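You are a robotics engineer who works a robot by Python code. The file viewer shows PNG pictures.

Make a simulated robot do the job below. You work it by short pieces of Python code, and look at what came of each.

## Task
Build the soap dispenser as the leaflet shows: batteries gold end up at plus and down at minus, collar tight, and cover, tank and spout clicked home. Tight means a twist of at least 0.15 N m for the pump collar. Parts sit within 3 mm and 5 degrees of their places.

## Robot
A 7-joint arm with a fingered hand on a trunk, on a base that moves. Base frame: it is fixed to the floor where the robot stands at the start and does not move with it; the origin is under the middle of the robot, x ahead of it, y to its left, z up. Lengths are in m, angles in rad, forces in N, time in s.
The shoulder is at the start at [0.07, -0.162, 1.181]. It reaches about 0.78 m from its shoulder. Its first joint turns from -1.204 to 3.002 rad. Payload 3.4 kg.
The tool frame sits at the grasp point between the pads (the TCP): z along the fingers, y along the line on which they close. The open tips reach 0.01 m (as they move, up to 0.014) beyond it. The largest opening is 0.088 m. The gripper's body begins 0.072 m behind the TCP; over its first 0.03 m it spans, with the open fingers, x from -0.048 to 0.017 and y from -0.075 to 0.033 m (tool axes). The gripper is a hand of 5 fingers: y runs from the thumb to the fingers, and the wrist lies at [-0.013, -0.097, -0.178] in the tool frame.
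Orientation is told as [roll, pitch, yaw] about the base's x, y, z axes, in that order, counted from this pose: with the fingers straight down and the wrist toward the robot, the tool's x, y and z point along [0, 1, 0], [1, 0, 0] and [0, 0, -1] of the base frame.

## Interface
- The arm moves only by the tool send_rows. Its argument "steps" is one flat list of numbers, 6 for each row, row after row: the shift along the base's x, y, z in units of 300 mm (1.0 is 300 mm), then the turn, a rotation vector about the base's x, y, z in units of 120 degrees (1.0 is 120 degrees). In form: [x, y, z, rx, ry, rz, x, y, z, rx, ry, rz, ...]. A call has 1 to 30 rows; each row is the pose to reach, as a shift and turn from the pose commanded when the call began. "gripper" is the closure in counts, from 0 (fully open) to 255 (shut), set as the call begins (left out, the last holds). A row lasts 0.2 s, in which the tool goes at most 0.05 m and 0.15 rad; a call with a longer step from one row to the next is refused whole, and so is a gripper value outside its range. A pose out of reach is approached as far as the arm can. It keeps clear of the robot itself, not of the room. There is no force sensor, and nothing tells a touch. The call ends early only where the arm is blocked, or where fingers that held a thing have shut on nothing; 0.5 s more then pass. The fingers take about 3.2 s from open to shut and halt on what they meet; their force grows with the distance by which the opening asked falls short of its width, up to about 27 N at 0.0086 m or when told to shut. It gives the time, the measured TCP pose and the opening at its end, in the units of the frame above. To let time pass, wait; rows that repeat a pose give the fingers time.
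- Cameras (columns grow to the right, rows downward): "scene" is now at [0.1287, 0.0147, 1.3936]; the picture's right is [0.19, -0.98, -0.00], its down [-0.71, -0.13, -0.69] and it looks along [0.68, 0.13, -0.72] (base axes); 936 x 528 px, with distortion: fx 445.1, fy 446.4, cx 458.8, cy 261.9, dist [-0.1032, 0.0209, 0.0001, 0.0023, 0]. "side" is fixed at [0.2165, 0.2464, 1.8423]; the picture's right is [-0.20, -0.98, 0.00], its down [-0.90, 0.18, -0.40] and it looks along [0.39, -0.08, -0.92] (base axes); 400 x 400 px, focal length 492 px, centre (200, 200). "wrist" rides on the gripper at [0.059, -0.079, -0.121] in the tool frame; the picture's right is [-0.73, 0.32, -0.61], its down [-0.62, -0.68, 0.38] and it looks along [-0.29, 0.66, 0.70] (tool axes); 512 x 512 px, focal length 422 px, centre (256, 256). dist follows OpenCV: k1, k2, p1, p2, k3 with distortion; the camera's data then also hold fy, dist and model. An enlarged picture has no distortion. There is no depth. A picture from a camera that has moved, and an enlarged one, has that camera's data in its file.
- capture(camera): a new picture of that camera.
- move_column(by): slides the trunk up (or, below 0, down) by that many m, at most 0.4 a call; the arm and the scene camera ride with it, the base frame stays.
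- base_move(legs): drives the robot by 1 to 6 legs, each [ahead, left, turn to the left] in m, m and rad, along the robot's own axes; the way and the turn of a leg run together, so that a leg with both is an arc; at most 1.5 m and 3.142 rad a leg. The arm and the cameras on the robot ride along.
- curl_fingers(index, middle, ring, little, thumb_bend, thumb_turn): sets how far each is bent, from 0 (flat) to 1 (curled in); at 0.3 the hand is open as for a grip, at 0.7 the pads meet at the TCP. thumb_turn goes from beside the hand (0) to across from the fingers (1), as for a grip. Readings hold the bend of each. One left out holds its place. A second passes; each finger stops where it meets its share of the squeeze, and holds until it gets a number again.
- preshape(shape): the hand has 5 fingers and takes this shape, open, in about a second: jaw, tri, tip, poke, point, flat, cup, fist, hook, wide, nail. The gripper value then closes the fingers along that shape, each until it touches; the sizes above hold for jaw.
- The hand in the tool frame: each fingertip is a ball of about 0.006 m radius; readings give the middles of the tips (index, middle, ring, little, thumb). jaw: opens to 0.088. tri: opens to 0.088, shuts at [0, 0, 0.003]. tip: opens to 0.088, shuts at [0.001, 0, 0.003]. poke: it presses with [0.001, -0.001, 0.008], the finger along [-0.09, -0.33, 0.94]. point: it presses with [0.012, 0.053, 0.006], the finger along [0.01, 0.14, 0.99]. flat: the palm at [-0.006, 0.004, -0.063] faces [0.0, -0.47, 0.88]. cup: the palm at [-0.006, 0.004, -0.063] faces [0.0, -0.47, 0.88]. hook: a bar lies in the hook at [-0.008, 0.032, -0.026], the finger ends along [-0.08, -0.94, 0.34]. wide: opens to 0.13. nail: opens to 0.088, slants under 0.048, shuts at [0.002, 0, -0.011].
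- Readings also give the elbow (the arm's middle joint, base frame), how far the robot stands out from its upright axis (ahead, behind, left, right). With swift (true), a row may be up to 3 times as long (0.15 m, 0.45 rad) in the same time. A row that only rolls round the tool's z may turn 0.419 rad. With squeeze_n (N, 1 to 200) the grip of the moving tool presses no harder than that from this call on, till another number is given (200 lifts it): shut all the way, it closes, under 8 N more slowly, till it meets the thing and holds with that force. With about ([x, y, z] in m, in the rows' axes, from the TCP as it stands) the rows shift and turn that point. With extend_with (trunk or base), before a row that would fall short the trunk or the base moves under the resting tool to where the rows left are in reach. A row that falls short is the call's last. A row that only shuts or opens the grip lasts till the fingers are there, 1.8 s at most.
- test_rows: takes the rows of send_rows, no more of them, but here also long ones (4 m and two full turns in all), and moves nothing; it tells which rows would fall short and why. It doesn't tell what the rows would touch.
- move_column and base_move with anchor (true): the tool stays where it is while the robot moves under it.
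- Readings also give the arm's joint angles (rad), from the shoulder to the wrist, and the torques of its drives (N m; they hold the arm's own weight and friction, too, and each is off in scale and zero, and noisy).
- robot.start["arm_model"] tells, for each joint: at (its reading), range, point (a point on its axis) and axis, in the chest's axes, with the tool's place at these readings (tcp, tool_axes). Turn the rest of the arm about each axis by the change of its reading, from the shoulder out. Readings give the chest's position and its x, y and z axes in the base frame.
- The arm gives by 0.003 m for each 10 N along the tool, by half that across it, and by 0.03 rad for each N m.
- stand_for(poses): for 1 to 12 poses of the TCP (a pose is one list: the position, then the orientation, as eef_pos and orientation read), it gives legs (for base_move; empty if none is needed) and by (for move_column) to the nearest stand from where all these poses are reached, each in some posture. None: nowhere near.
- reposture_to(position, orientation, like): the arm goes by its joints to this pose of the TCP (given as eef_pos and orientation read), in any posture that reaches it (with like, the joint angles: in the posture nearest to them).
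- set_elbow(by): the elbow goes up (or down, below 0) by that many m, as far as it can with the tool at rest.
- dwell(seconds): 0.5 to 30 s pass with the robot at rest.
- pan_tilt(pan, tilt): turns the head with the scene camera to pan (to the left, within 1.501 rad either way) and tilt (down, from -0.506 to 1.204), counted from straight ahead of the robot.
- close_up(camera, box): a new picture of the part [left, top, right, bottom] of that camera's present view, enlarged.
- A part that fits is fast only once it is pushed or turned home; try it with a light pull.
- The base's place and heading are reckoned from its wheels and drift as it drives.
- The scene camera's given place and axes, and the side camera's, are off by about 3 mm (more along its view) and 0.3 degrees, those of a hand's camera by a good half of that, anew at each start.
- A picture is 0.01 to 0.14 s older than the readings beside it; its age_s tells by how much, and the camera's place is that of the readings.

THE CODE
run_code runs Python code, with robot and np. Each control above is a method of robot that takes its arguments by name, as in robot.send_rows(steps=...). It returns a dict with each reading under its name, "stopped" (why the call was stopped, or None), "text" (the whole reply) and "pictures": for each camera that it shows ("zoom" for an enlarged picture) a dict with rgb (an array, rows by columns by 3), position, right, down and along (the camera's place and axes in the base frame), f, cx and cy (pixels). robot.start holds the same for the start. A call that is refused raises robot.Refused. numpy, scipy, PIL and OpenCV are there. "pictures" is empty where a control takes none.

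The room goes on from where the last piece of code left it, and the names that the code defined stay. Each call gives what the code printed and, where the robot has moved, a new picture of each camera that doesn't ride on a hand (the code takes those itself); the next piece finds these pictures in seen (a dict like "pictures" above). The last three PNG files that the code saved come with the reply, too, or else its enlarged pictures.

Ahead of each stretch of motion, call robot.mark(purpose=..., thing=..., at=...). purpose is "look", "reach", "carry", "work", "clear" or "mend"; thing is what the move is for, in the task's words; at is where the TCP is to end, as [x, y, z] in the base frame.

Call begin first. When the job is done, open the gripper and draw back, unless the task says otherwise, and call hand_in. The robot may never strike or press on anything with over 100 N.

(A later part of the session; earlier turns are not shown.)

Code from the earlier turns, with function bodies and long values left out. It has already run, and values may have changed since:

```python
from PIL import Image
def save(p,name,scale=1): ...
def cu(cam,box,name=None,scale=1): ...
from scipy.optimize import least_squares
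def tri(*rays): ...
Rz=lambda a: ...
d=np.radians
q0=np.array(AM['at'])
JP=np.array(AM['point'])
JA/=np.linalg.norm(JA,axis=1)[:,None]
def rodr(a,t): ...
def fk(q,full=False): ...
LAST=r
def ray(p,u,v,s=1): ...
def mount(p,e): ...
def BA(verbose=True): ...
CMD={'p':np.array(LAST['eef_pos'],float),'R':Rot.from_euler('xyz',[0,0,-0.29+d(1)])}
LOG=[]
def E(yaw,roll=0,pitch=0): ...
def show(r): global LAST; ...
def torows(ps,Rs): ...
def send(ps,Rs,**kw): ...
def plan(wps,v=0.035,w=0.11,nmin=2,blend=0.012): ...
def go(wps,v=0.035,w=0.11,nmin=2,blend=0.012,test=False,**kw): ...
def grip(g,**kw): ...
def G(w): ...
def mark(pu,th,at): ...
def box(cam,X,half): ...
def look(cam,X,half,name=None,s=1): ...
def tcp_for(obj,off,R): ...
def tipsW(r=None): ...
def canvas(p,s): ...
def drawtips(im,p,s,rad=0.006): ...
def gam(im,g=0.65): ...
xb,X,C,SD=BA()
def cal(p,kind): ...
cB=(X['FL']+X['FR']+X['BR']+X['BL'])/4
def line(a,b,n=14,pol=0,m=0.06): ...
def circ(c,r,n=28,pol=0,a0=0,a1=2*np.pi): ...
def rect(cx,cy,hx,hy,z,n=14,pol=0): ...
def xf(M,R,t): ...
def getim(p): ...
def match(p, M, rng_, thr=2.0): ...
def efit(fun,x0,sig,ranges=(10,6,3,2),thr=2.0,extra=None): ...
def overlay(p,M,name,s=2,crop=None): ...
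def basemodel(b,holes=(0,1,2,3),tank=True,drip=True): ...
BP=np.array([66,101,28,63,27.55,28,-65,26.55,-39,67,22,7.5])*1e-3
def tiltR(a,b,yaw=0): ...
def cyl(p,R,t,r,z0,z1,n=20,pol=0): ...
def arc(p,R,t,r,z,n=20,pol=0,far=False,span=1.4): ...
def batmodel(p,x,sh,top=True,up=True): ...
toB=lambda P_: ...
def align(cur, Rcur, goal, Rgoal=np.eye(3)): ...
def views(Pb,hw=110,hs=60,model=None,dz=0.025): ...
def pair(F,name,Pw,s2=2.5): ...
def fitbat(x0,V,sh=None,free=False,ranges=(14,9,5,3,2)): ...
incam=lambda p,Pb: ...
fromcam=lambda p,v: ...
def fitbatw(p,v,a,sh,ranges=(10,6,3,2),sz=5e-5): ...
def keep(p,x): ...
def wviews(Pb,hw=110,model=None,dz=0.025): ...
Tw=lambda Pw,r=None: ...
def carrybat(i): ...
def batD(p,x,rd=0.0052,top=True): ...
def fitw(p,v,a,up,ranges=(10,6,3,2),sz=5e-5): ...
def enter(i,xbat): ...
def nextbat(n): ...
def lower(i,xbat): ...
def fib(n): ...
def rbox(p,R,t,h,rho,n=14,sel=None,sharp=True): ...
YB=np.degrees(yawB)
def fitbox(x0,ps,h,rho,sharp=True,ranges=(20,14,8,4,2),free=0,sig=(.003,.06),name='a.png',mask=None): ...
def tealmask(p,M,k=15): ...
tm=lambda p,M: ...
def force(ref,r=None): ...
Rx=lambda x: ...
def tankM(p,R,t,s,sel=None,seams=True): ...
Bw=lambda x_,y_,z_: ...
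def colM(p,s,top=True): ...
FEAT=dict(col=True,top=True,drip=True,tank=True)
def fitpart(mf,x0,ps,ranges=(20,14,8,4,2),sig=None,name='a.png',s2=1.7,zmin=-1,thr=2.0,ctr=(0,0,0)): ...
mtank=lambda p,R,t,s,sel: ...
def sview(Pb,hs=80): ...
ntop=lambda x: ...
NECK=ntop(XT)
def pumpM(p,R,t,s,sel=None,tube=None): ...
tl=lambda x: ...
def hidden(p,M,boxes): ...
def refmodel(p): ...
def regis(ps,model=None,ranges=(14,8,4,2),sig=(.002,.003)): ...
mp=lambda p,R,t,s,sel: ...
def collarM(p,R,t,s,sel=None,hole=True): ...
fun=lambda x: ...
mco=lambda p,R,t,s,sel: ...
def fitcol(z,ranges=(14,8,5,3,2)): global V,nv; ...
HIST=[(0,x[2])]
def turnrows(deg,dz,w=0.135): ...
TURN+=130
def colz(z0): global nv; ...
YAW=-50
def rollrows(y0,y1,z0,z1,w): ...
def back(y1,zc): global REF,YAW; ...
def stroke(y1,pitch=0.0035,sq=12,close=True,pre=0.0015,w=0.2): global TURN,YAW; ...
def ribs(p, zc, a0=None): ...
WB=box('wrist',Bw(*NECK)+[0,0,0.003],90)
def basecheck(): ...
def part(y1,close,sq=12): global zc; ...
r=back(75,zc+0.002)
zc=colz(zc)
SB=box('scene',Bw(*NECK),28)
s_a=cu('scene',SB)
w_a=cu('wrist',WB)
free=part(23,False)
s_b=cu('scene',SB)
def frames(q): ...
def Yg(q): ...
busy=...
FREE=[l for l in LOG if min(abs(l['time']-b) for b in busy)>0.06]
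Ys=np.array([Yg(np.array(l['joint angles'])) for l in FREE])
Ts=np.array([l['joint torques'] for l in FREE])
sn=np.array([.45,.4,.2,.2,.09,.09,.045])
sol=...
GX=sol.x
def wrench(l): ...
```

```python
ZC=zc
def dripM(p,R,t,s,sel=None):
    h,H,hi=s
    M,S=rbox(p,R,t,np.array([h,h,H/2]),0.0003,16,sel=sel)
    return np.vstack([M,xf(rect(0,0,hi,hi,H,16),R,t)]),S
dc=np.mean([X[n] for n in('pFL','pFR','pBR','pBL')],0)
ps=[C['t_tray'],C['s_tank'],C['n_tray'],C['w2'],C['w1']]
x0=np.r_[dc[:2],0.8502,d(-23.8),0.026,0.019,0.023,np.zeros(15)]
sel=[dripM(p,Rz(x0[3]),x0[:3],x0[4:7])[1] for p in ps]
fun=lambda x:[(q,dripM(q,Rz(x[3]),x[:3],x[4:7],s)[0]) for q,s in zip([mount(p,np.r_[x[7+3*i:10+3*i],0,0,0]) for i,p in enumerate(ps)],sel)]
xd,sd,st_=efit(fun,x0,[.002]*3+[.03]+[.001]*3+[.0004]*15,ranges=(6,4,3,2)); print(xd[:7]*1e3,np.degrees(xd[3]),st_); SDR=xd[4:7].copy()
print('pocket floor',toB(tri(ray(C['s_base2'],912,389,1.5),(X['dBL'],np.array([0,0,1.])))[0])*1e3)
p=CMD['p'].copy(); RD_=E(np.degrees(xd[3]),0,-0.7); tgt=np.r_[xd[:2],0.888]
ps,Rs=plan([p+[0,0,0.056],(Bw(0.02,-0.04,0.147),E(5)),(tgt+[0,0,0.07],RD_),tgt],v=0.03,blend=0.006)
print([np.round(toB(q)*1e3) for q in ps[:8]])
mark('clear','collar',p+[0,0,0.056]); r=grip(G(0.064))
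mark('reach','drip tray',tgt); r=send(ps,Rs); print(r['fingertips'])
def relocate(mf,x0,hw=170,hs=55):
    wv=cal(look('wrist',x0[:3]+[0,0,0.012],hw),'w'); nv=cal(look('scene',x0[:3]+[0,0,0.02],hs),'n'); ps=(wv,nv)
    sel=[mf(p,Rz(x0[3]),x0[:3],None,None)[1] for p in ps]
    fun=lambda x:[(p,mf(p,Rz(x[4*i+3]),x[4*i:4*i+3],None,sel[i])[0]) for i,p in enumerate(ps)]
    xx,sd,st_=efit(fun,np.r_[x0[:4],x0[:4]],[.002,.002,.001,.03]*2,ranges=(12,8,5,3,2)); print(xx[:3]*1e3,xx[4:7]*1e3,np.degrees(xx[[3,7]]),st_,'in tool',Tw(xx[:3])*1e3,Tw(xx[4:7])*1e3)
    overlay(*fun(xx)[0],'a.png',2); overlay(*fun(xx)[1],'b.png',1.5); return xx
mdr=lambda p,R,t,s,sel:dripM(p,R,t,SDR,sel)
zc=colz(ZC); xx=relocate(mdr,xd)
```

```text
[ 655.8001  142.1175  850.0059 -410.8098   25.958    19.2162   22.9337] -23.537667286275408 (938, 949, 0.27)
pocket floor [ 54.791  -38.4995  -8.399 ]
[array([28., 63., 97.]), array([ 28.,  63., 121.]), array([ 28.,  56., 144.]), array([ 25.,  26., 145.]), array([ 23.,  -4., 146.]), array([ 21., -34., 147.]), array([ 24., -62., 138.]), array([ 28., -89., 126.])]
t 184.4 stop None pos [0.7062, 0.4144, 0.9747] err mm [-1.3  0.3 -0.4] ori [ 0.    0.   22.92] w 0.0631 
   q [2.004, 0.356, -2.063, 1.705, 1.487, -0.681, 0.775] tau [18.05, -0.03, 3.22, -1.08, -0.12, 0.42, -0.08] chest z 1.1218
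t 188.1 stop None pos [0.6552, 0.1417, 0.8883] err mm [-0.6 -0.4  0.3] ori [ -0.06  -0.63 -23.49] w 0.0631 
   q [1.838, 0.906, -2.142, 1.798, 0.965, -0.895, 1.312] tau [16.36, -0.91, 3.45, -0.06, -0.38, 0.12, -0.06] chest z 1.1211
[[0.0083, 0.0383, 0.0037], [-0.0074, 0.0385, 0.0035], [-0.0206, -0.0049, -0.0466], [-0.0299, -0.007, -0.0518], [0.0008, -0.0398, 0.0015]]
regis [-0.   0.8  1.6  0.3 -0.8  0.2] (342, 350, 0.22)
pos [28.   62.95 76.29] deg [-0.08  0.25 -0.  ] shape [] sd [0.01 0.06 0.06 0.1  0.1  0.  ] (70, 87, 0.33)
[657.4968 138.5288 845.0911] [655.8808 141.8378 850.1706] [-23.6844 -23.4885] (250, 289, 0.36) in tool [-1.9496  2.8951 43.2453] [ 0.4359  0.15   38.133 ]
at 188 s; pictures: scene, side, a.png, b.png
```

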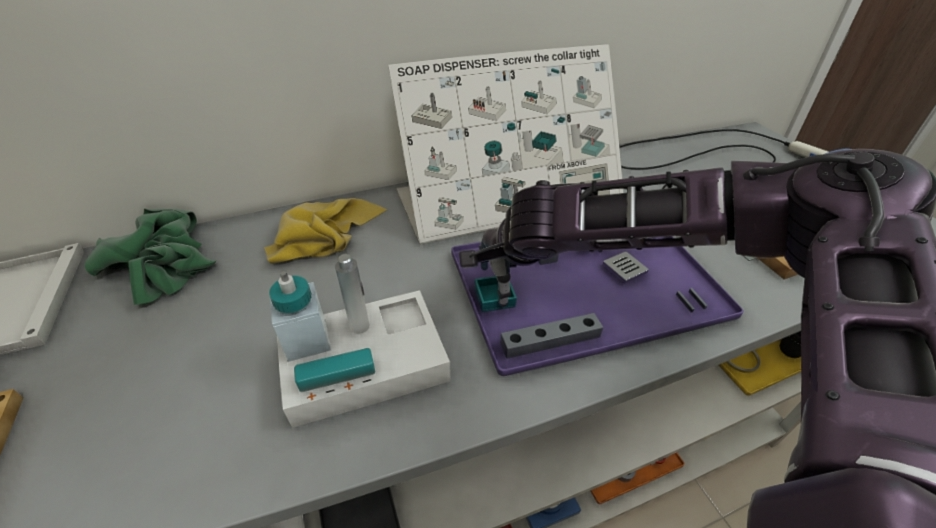

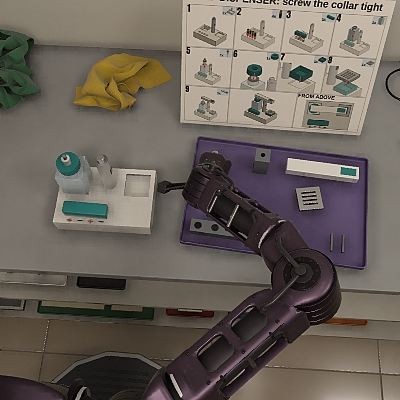

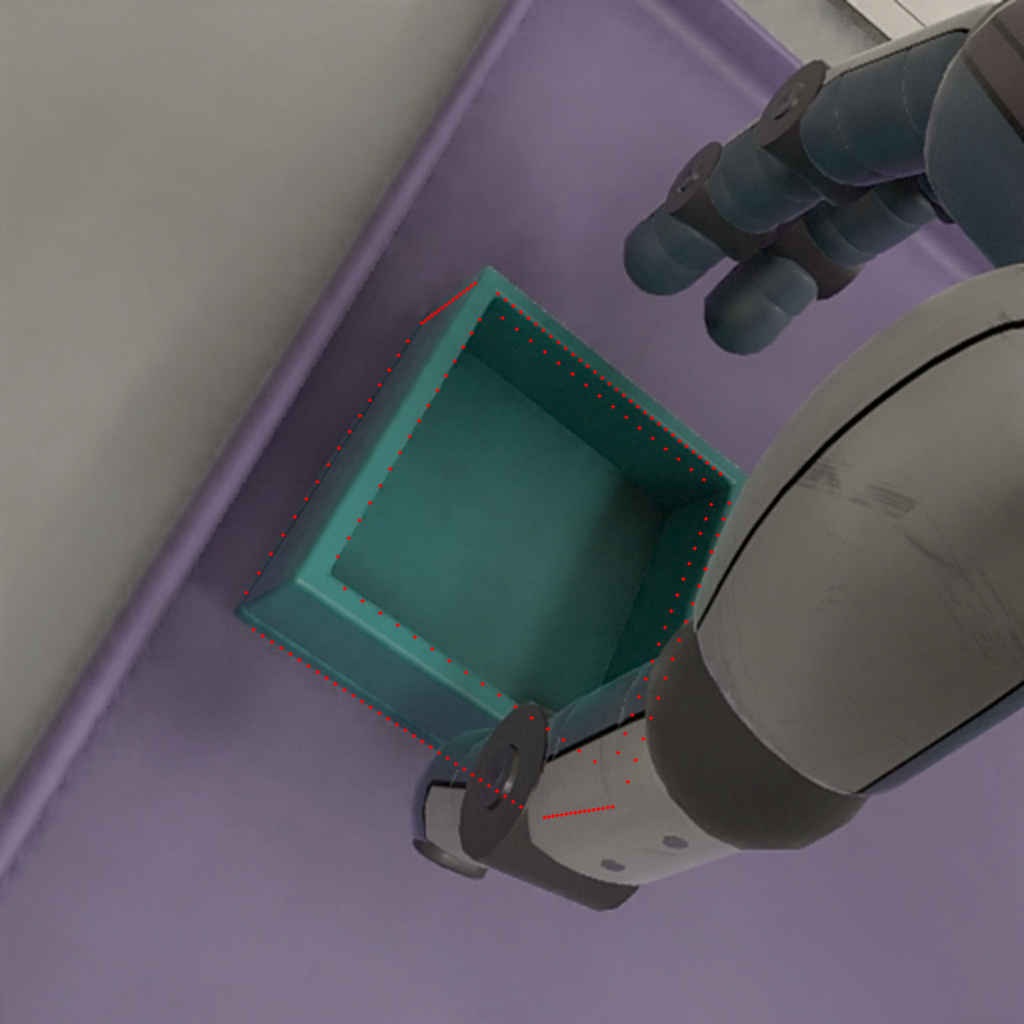

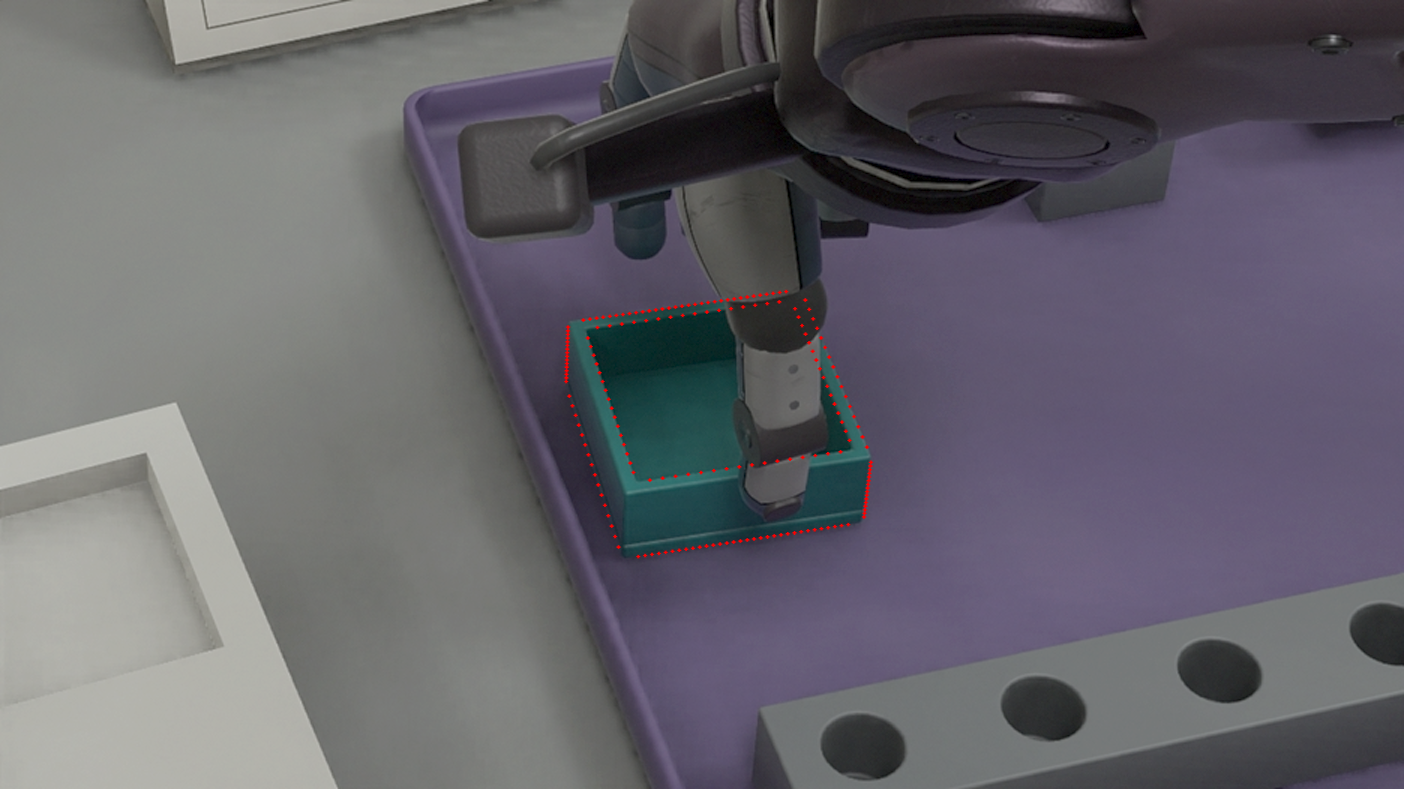

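```python
import inspect
w=robot.capture(camera='wrist')['pictures']['wrist']; s=robot.capture(camera='scene')['pictures']['scene']
from PIL import Image
Image.fromarray(w['rgb']).resize((1024,1024)).save('a.png'); Image.fromarray(s['rgb']).resize((1404,792)).save('b.png')
print({k:LAST[k] for k in LAST if k not in('pictures','text')})
```

```text
{'stopped': None, 'time': 188.1, 'eef_pos': [0.6552, 0.1417, 0.8883], 'orientation': [-0.001, -0.011, -0.41], 'gripper_width': 0.0631, 'shape': 'tri', 'bend': [0.41, 0.41, 0.95, 0.96, 0.42, 0.99], 'fingertips': [[0.0083, 0.0383, 0.0037], [-0.0074, 0.0385, 0.0035], [-0.0206, -0.0049, -0.0466], [-0.0299, -0.007, -0.0518], [0.0008, -0.0398, 0.0015]], 'joint angles': [1.838, 0.906, -2.142, 1.798, 0.965, -0.895, 1.312], 'joint torques': [16.36, -0.91, 3.45, -0.06, -0.38, 0.12, -0.06], 'elbow': [0.3354, 0.0725, 1.1621], "joints allow a turn about the tool's z of": [1.571, -0.524], 'trunk travel left (down, up)': [-0.607, 0.333], 'robot x, y, heading': [0.1816, 0.5259, -0.29], 'stands out': [0.622, 0.261, 0.261, 0.467], 'chest position': [0.1833, 0.5226, 1.1211], 'chest axes': [[0.9587, -0.2843, -0.0008], [0.2843, 0.9587, 0.0019], [0.0003, -0.0021, 1.0]], 'head pan, tilt': [-0.328, 0.719]}
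at 188 s; pictures: a.png, b.png
```

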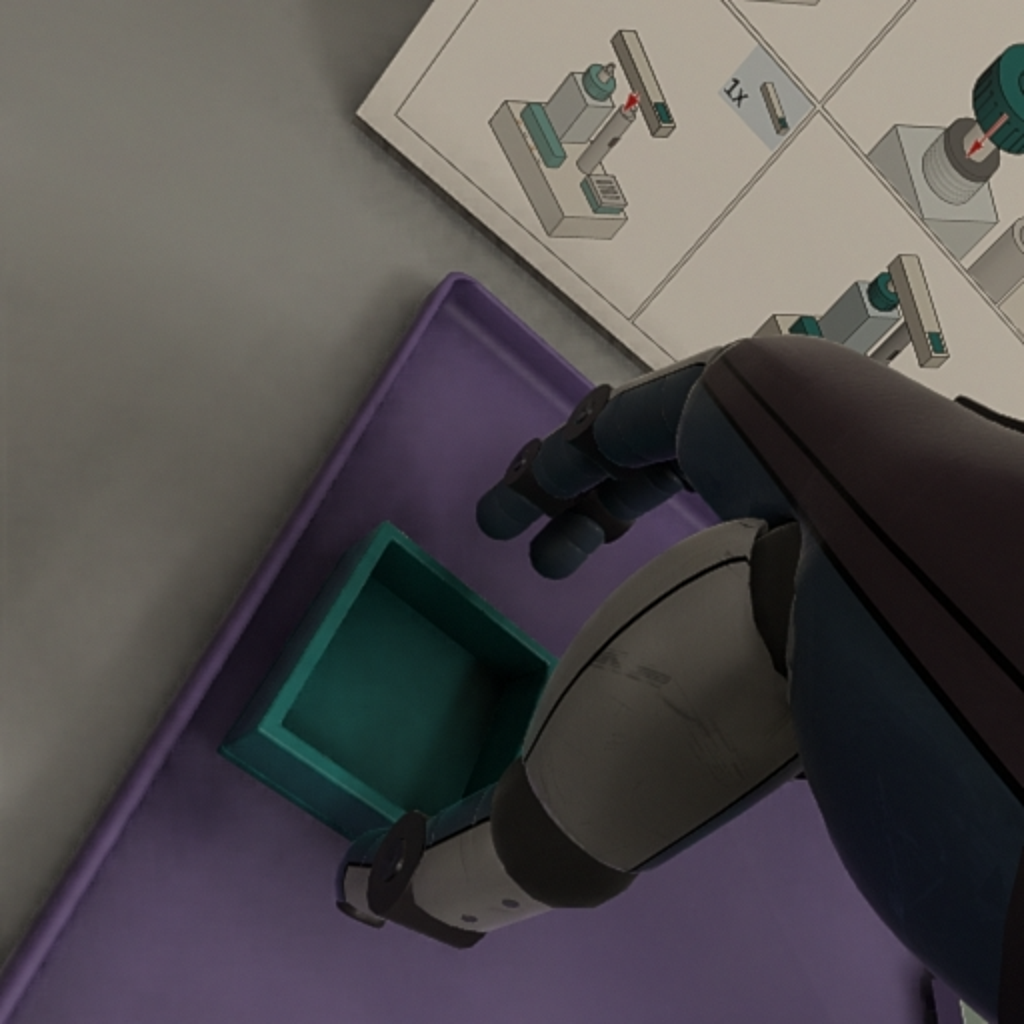

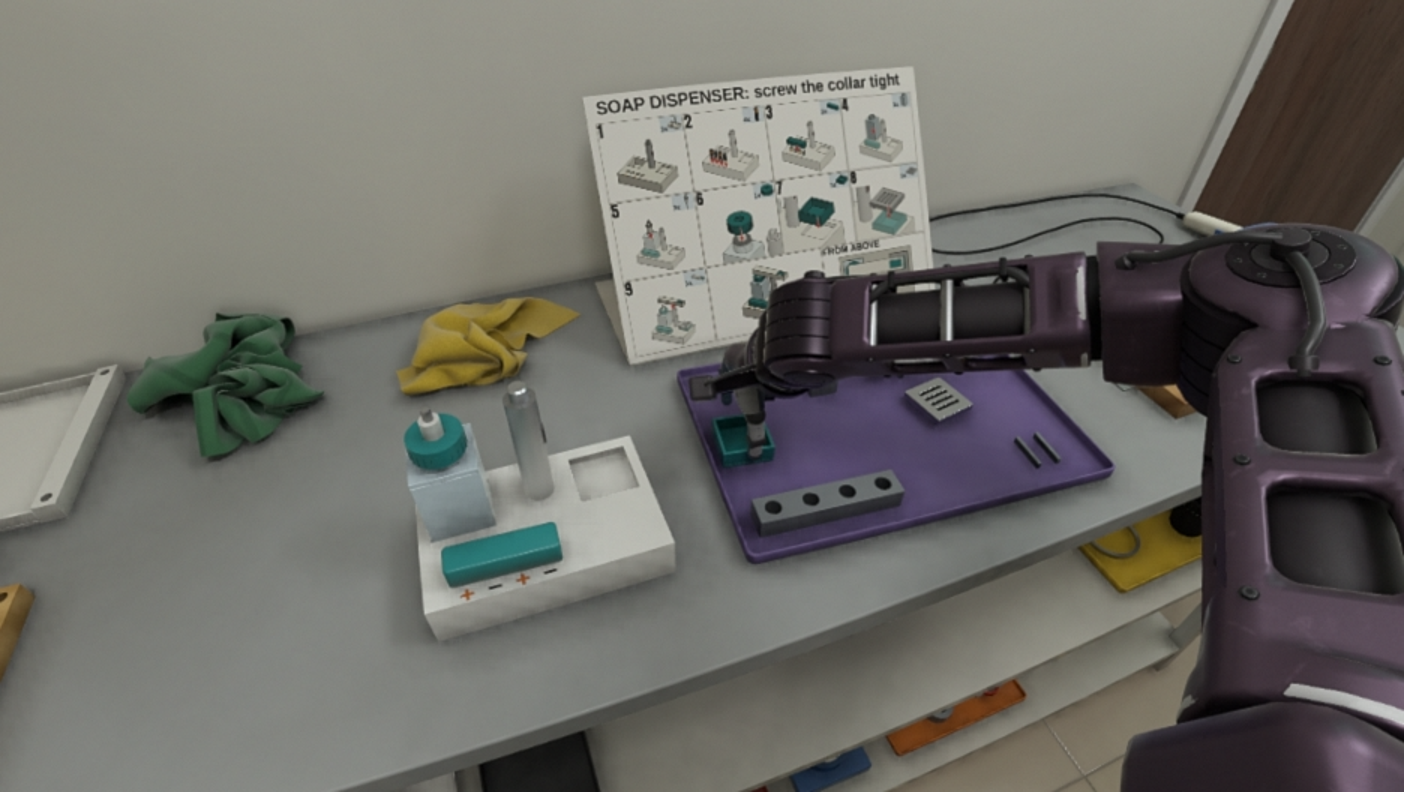

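```python
pg=np.array([0.6560,0.1424,0.8672])
mark('reach','drip tray',pg)
go([pg],v=0.012)
r=grip(G(0.038),squeeze_n=10)
print(r['gripper_width'],r['fingertips'],np.round(wrench(LOG[-1])[0],2))
w=robot.capture(camera='wrist')['pictures']['wrist']; save(w,'a.png',2); z=look('scene',pg,50,'b.png')
```

```text
t 189.3 stop None pos [0.6543, 0.1431, 0.8673] err mm [-1.7  0.7  0.1] ori [ -0.06  -0.63 -23.49] w 0.0631 
   q [1.782, 0.895, -2.14, 1.778, 0.911, -0.871, 1.347] tau [16.43, -1.31, 3.79, -0.02, -0.35, 0.04, -0.05] chest z 1.1211
t 190.4 stop None pos [0.6544, 0.1432, 0.8676] err mm [-1.6  0.8  0.4] ori [ -0.06  -0.74 -23.49] w 0.0467 
   q [1.782, 0.895, -2.138, 1.78, 0.911, -0.871, 1.347] tau [15.56, -0.77, 3.42, -0.02, -0.4, 0.11, -0.08] chest z 1.1211
0.0467 [[0.0076, 0.03, 0.0032], [-0.0076, 0.0302, 0.0032], [-0.0207, -0.0053, -0.0507], [-0.0303, -0.007, -0.0549], [0.0001, -0.0307, 0.0021]] [ 0.46  0.02 -0.07  0.01  0.05 -0.  ]
at 190 s; pictures: scene, side, a.png, b.png
```

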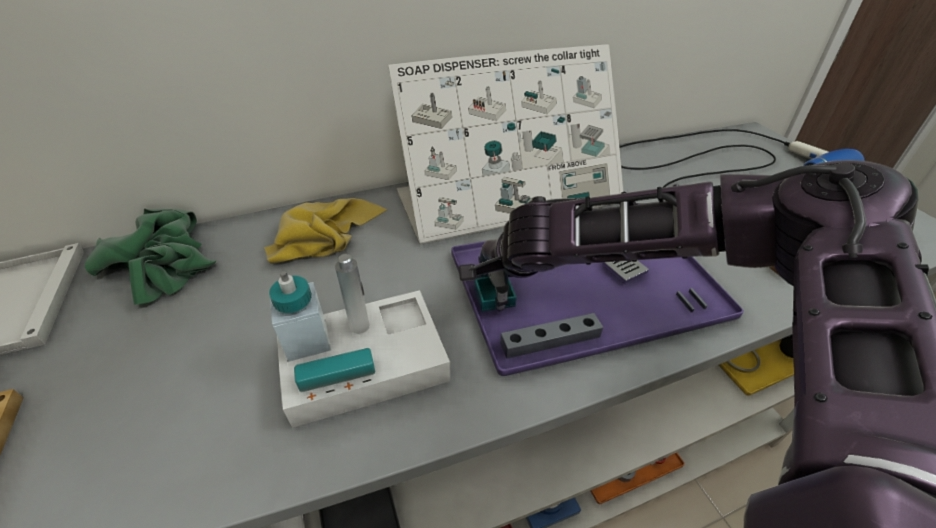

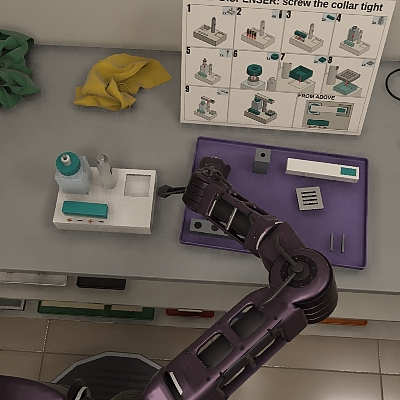

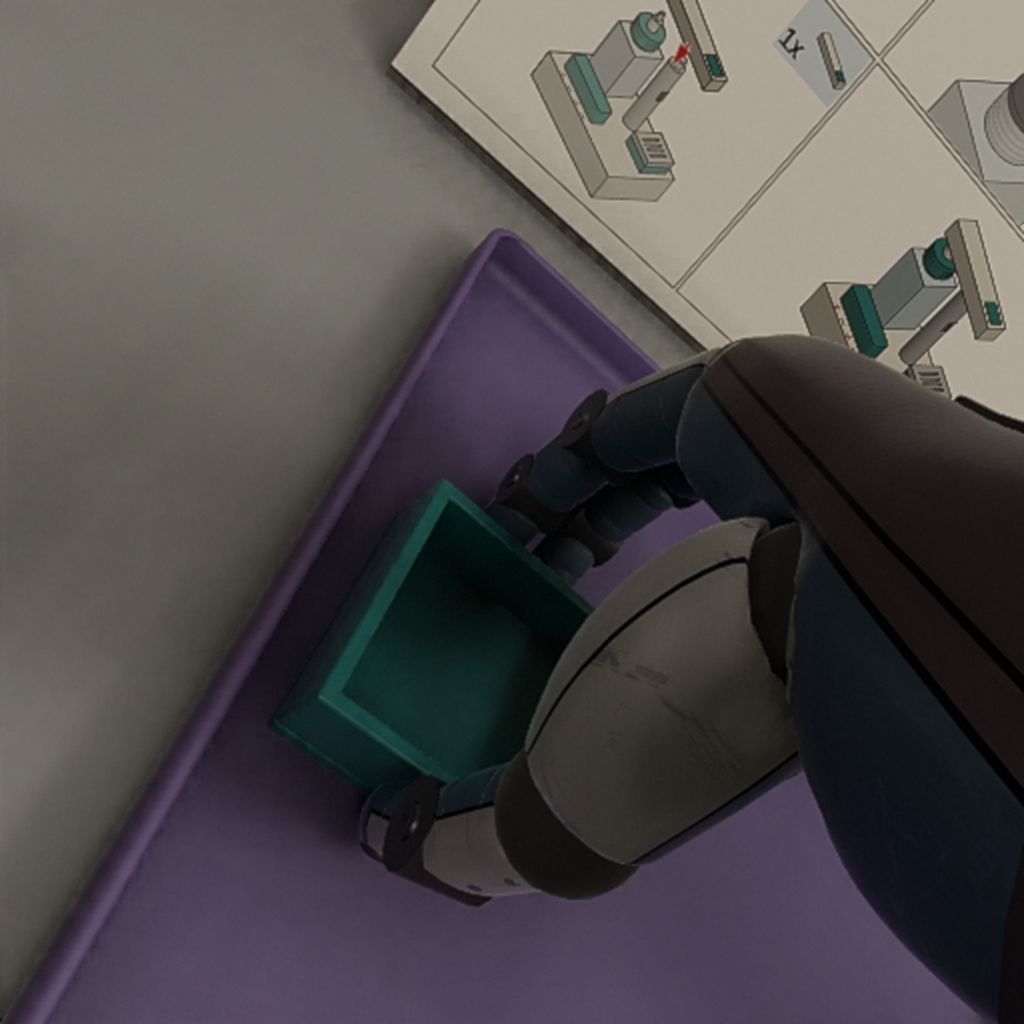

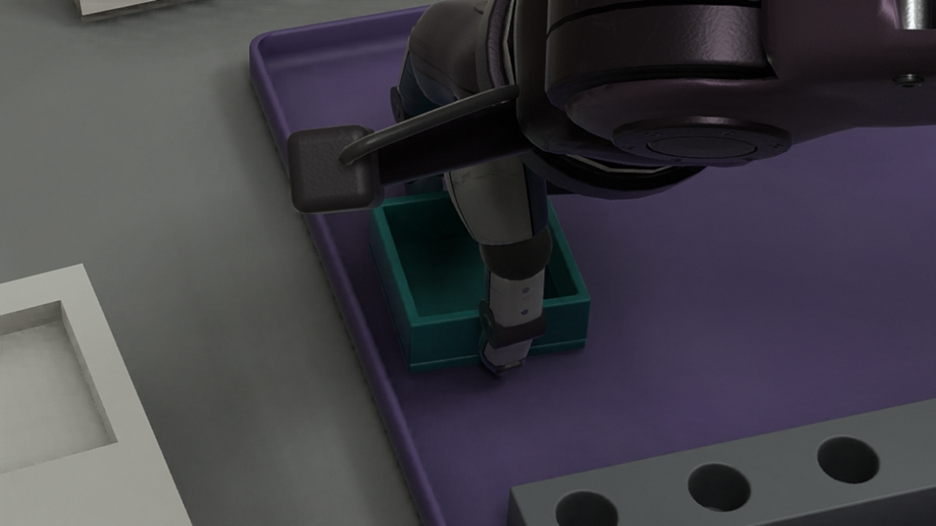

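```python
Rd2=E(np.degrees(YB) if abs(YB)<1 else YB,0,-0.7); print(YB)
ph=Bw(0.028,-0.065,0.0175+0.011) if np.linalg.norm(Bw(1,0,0)-cB)>0.5 else Bw(28,-65,28.5)
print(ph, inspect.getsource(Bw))
p0=CMD['p'].copy()
wps=[p0+[0,0,0.035],(np.r_[p0[:2]+0.25*(ph[:2]-p0[:2]),0.934],E(-21,0,-0.7)),(np.r_[p0[:2]+0.92*(ph[:2]-p0[:2]),0.932],Rd2),(ph,Rd2)]
go(wps,v=0.03,test=True)
```

```text
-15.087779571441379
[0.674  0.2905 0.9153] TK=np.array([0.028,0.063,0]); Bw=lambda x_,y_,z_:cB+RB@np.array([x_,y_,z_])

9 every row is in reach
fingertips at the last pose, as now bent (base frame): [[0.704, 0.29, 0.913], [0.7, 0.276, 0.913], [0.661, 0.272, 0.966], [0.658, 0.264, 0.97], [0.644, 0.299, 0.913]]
at 190 s; pictures: scene, side
```

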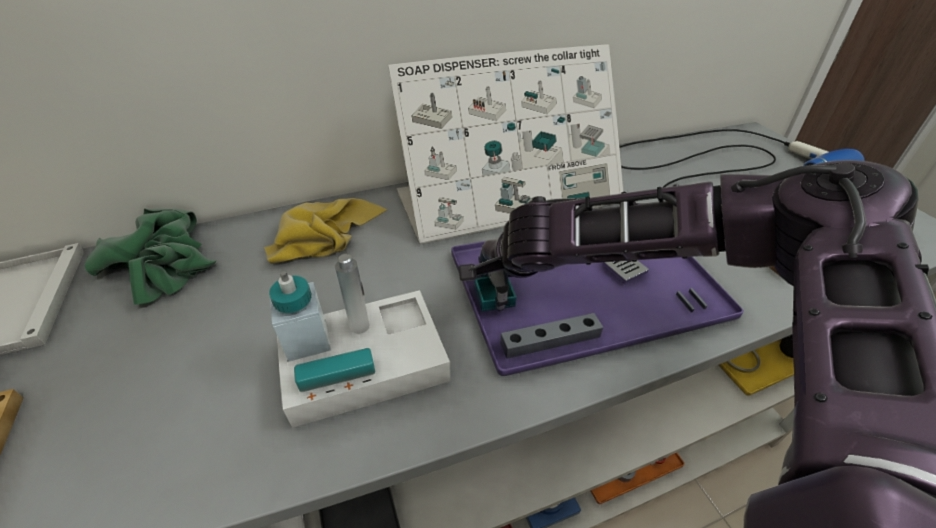

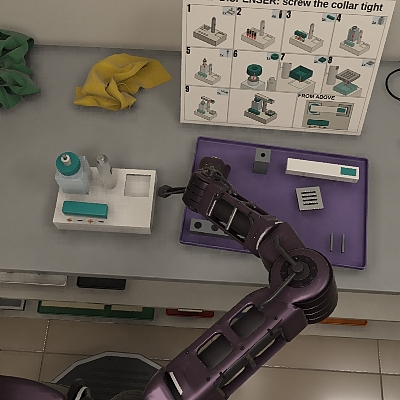

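```python
mark('carry','drip tray',Bw(0.028,-0.065,0.014))
go(wps,v=0.028)
REF=LAST
FEAT['occ'].append(((1,-92,8),(55,-38,32)))
ps=views([0.028,-0.065,0.0],hw=160,hs=70,dz=0.012)
for p,n in zip(ps,'abc'): save(p,n+'.png',2 if n!='c' else 1.3)
```

```text
t 192.7 stop None pos [0.6729, 0.2908, 0.9155] err mm [-1.1  0.3  0.2] ori [  0.06  -0.8  -15.24] w 0.0463 
   q [1.868, 0.611, -2.065, 1.927, 0.979, -1.054, 1.531] tau [16.6, -0.79, 3.48, -0.17, -0.59, -0.07, -0.02] chest z 1.1201
regis [-0.9 -0.3  1.5 -1.4 -0.6  1.4] (189, 201, 0.31)
regis [-0.1  0.7  1.6  0.2 -0.6  0.3] (251, 257, 0.23)
at 193 s; pictures: scene, side, a.png, b.png, c.png
```

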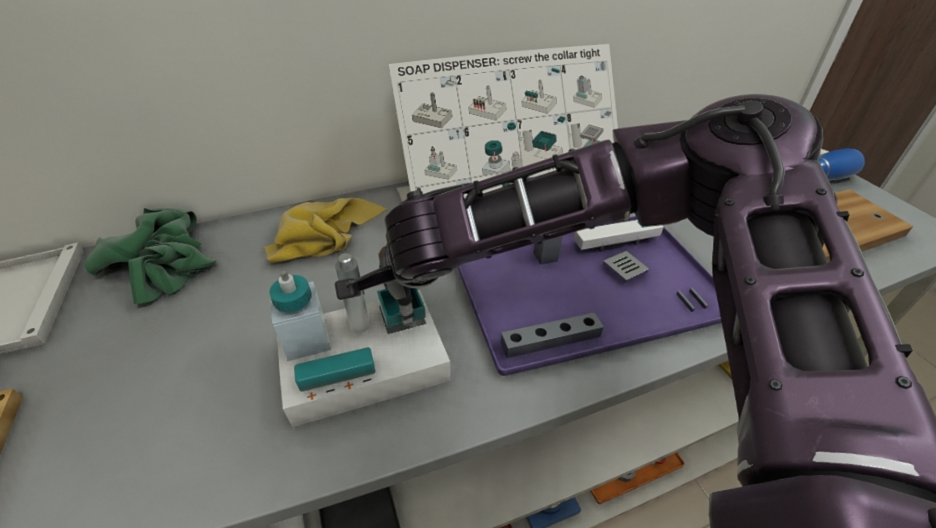

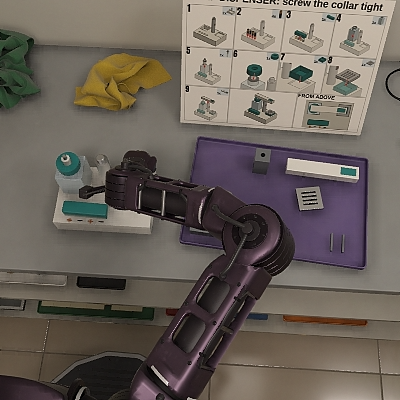

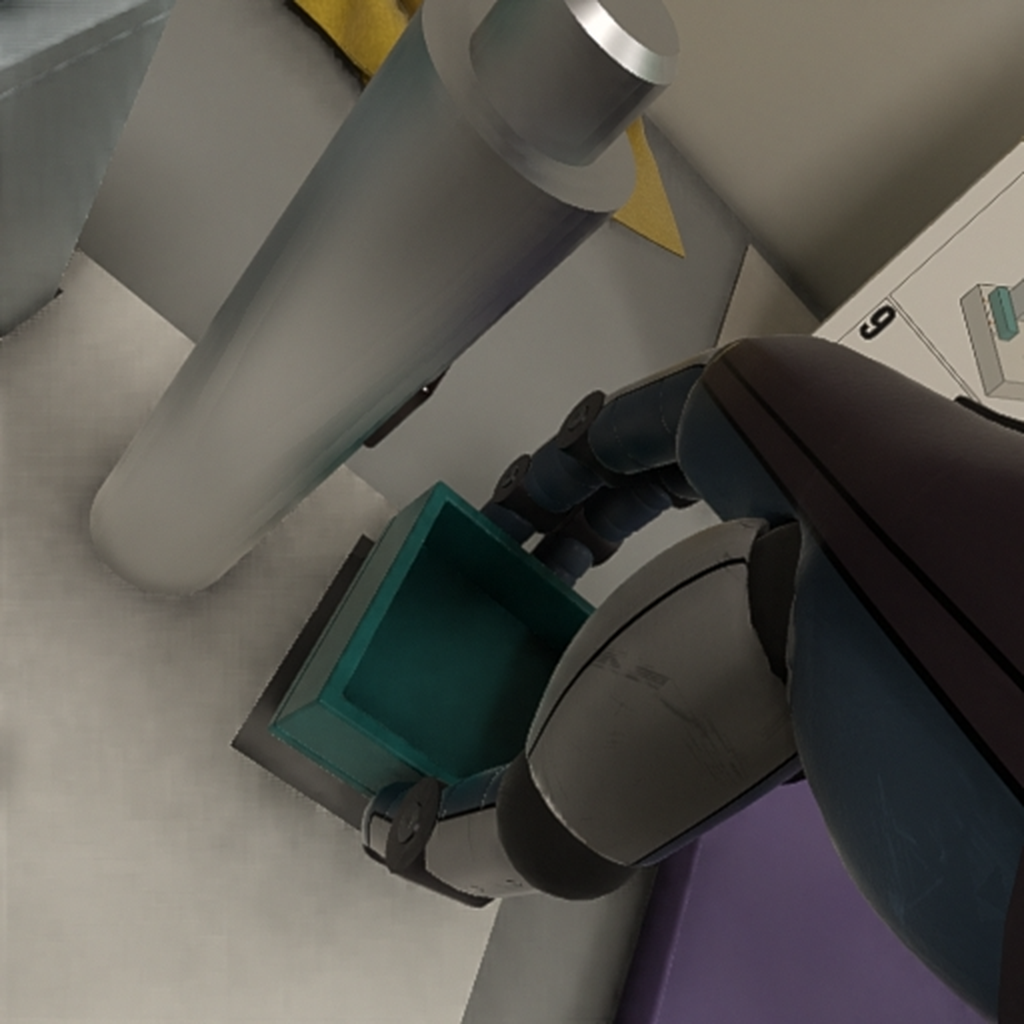

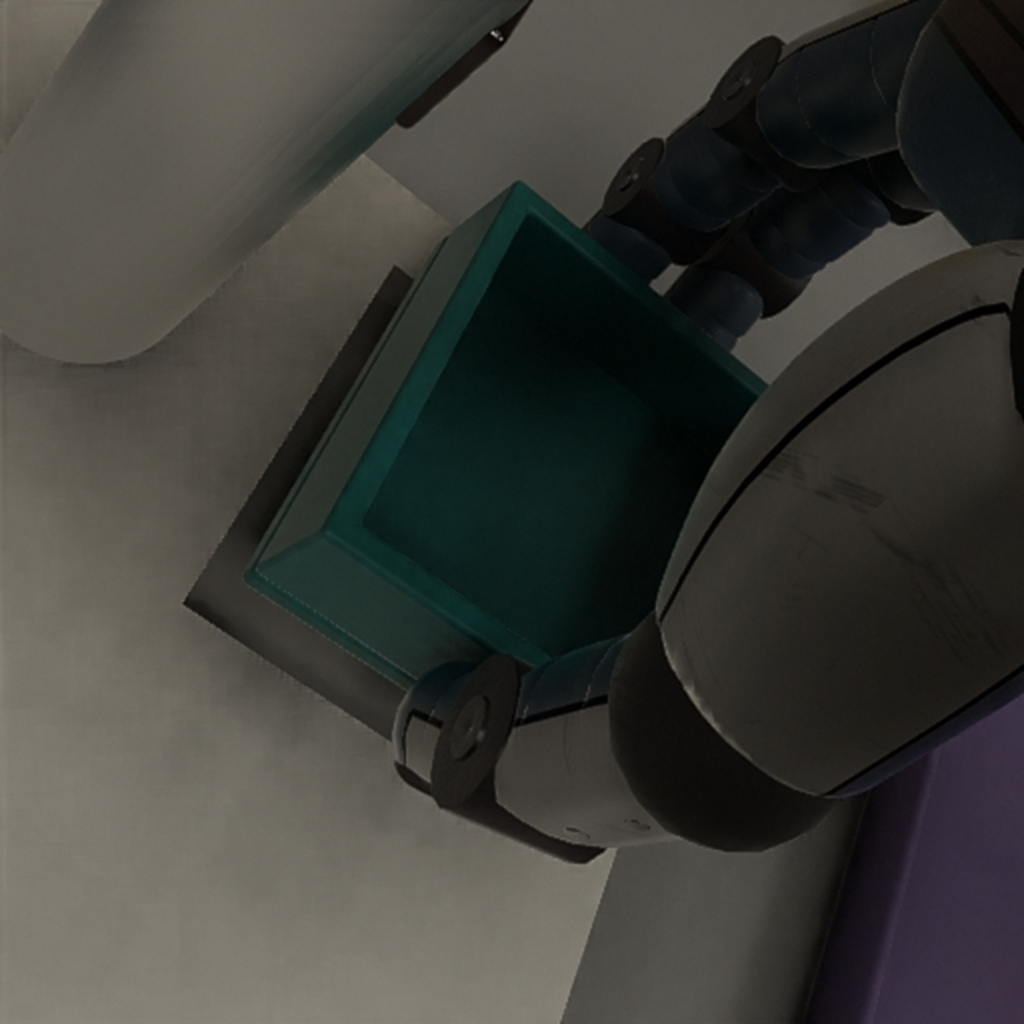

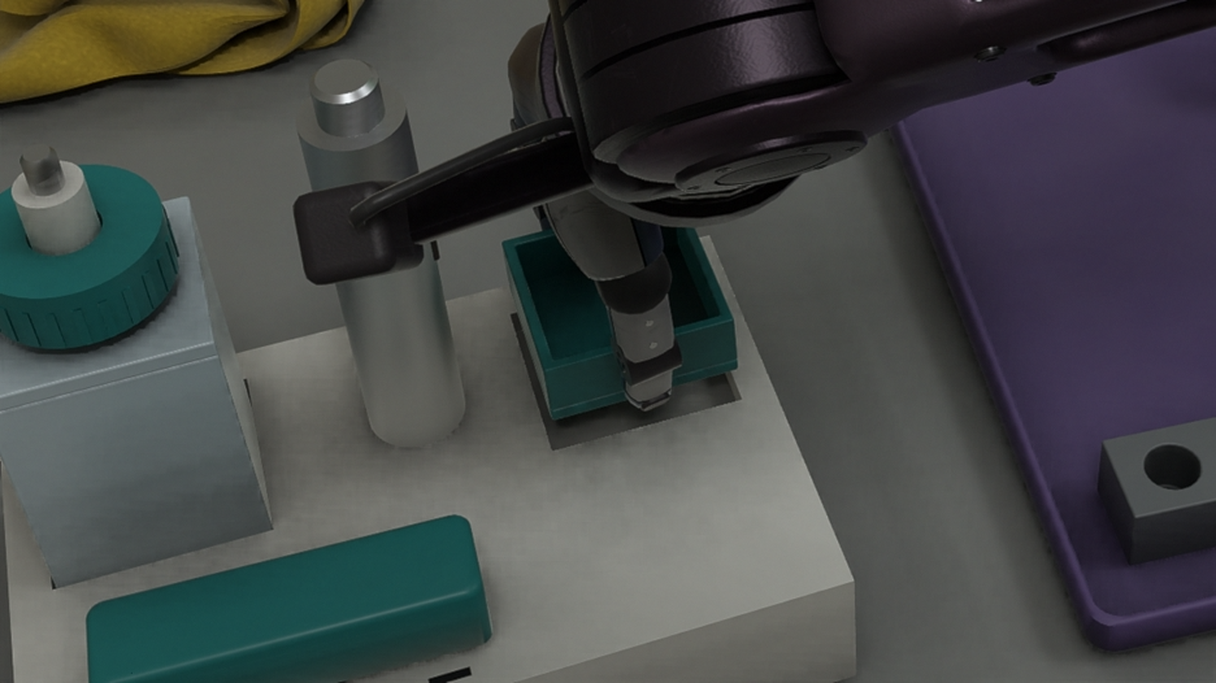

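```python
mdr2=lambda p,R,t,s,sel:dripM(p,R,t,s,sel)
x1=fitpart(mdr2,np.r_[0.0285,-0.0655,0.010,0,0,0,SDR],ps,ranges=(10,7,5,3,2),sig=[.003]*3+[.05]*3+[.0002]*3,ctr=(0,0,0.01))
```

```text
pos [ 29.28 -65.7    9.74] deg [-0.43  0.48  0.18] shape [25.9  19.18 22.82] sd [0.09 0.04 0.14 2.2  2.31 1.36] (345, 409, 0.34)
at 193 s; pictures: a.png
```

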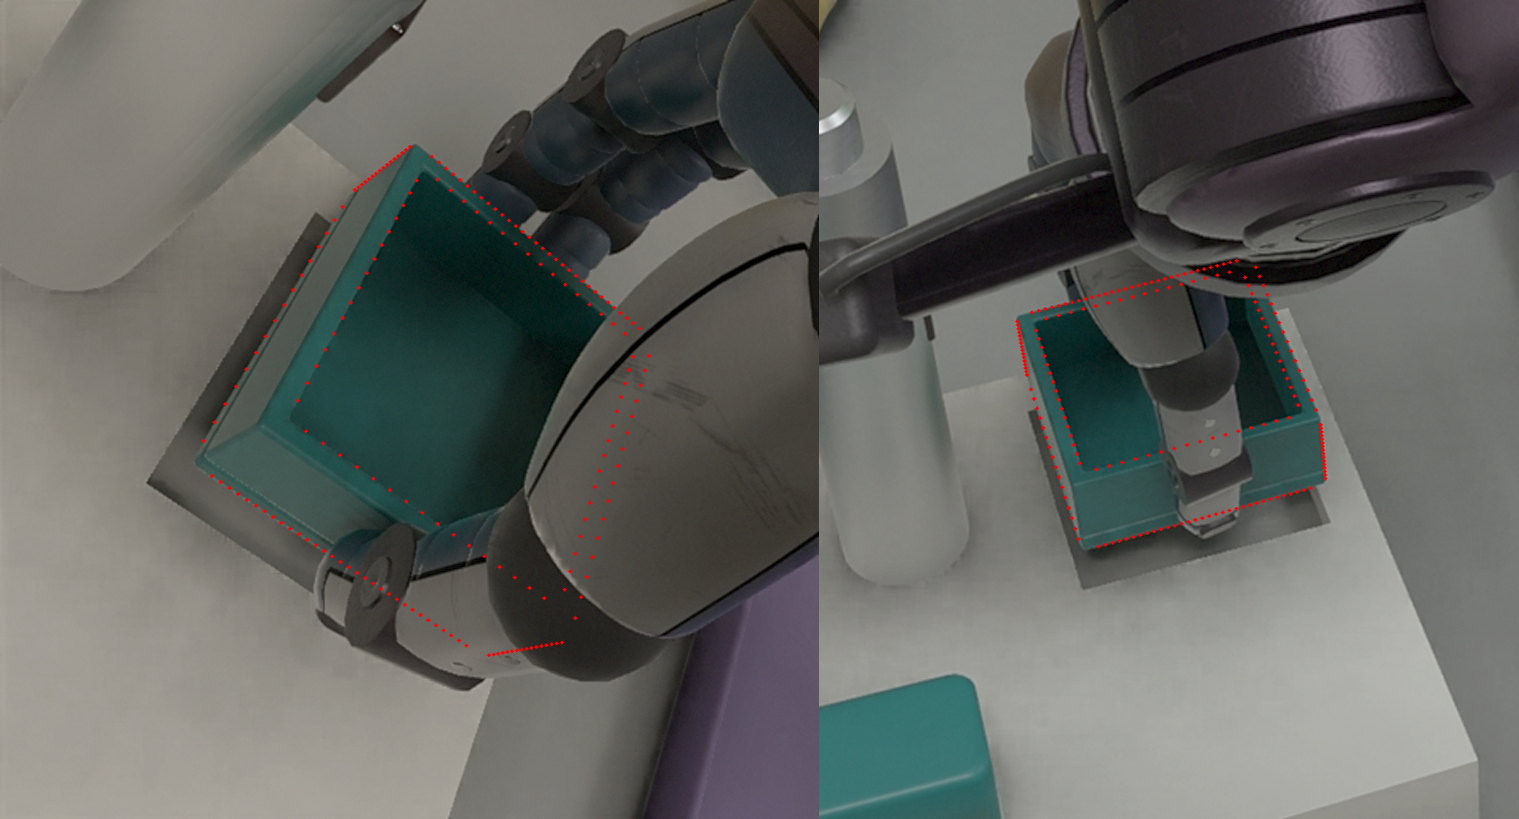

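```python
print(np.round(np.array(BP)*1e3,2))
PK=np.array([0.028,-0.065])
tg=align(x1[:3],tiltR(*x1[3:6]),np.r_[PK,0.0018])
go([tg],v=0.008)
FEAT['occ'][-1]=((1,-92,1.5),(55,-38,22))
ps=views([0.028,-0.065,0.0],hw=160,hs=70,dz=0.008)
x2=fitpart(mdr2,np.r_[PK,0.0018,0,0,0,x1[6:]],ps,ranges=(5,3,2,2),sig=[.003]*3+[.05]*3+[.00005]*3,ctr=(0,0,0.01))
```

```text
[ 66.   101.    28.    63.    27.55  28.   -65.    26.55 -39.    67.    22.     7.5 ]
t 193.7 stop None pos [0.6732, 0.2907, 0.907] err mm [ 0.5 -0.7 -0.3] ori [  0.46  -1.38 -15.18] w 0.0463 
   q [1.845, 0.618, -2.068, 1.939, 0.934, -1.051, 1.56] tau [17.18, -0.44, 3.6, -0.47, -0.41, -0.02, -0.12] chest z 1.1201
regis [-0.9  0.5  0.9  0.4  0.5  2.4] (132, 143, 0.27)
regis [-0.2  0.8  1.6  0.1 -0.5  0.4] (251, 262, 0.22)
pos [ 27.3  -65.49   1.46] deg [ 0.06 -0.02 -0.67] shape [25.89 19.21 22.82] sd [0.08 0.04 0.11 2.03 2.04 1.22] (340, 406, 0.32)
at 194 s; pictures: scene, side, a.png
```

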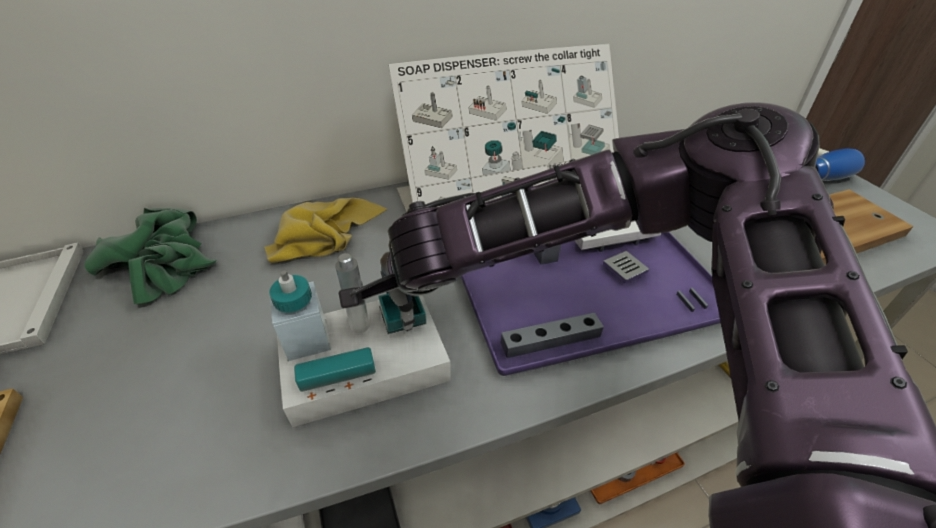

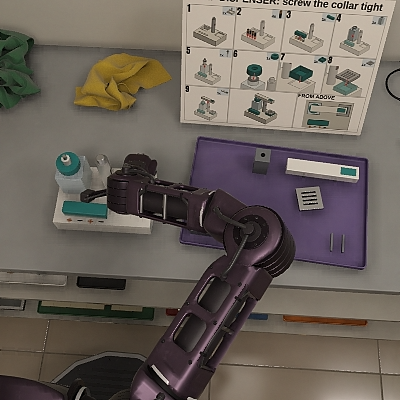

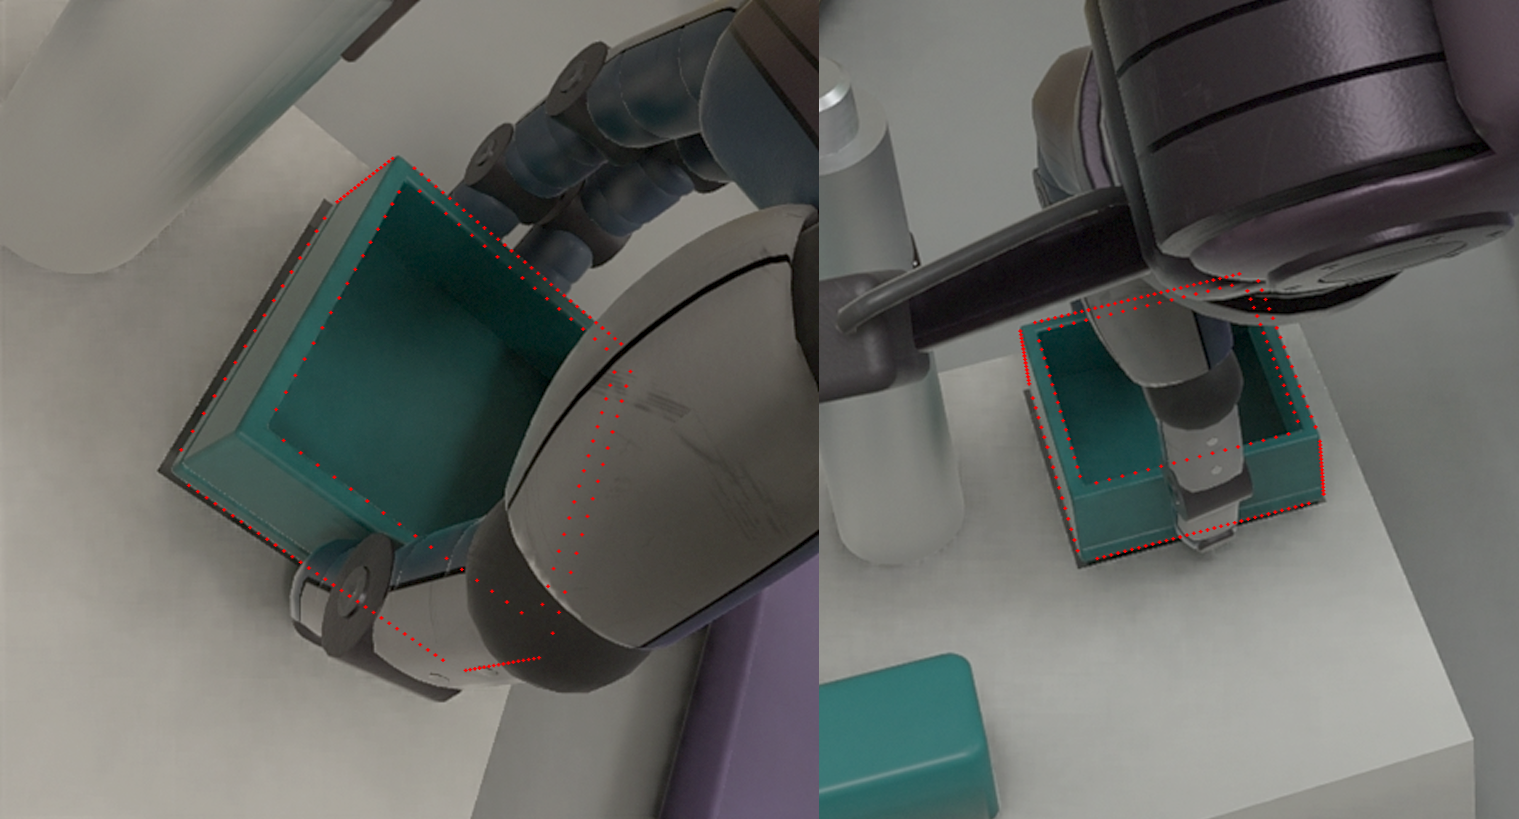

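```python
REF=LAST
tg=align(x2[:3],tiltR(*x2[3:6]),np.r_[PK,0.0010])
dn=np.array([0,0,-1.0])
send([tg[0],tg[0]+dn*0.0008,tg[0]+dn*0.0025,tg[0]+dn*0.0048],[tg[1]]*4)
force(REF); print(np.round(wrench(LOG[-1])[0],2))
FEAT['drip']=False; FEAT['occ'][-1]=((1,-92,0),(55,-38,16))
ps=views([0.028,-0.065,0.0],hw=160,hs=70,dz=0.004)
x3=fitpart(mdr2,np.r_[PK,-0.0036,0,0,0,x1[6:]],ps,ranges=(8,5,3,2,2),sig=[.003]*3+[.05]*3+[.00005]*3,ctr=(0,0,0.01),zmin=0.0005)
```

```text
t 194.8 stop None pos [0.6729, 0.2907, 0.9038] err mm [-0.6 -1.   1.7] ori [  0.46  -1.32 -14.73] w 0.0463 
   q [1.833, 0.614, -2.068, 1.93, 0.923, -1.04, 1.555] tau [16.4, -0.73, 3.21, -0.37, -0.41, 0.07, -0.1] chest z 1.1201
force on hand (dispenser axes) N [-0.9 -0.7  1.9]
[-0.72 -0.5   0.98  0.03 -0.06 -0.02]
regis [-0.5  0.9  1.4 -0.8 -0.6  2.4] (113, 122, 0.27)
regis [-0.   0.8  1.6  0.  -0.7  0.3] (221, 226, 0.23)
pos [ 28.27 -64.3   -2.96] deg [-0.07  0.07 -0.13] shape [25.9  19.18 22.82] sd [0.12 0.06 0.15 2.41 2.24 1.53] (242, 296, 0.34)
at 195 s; pictures: scene, side, a.png
```

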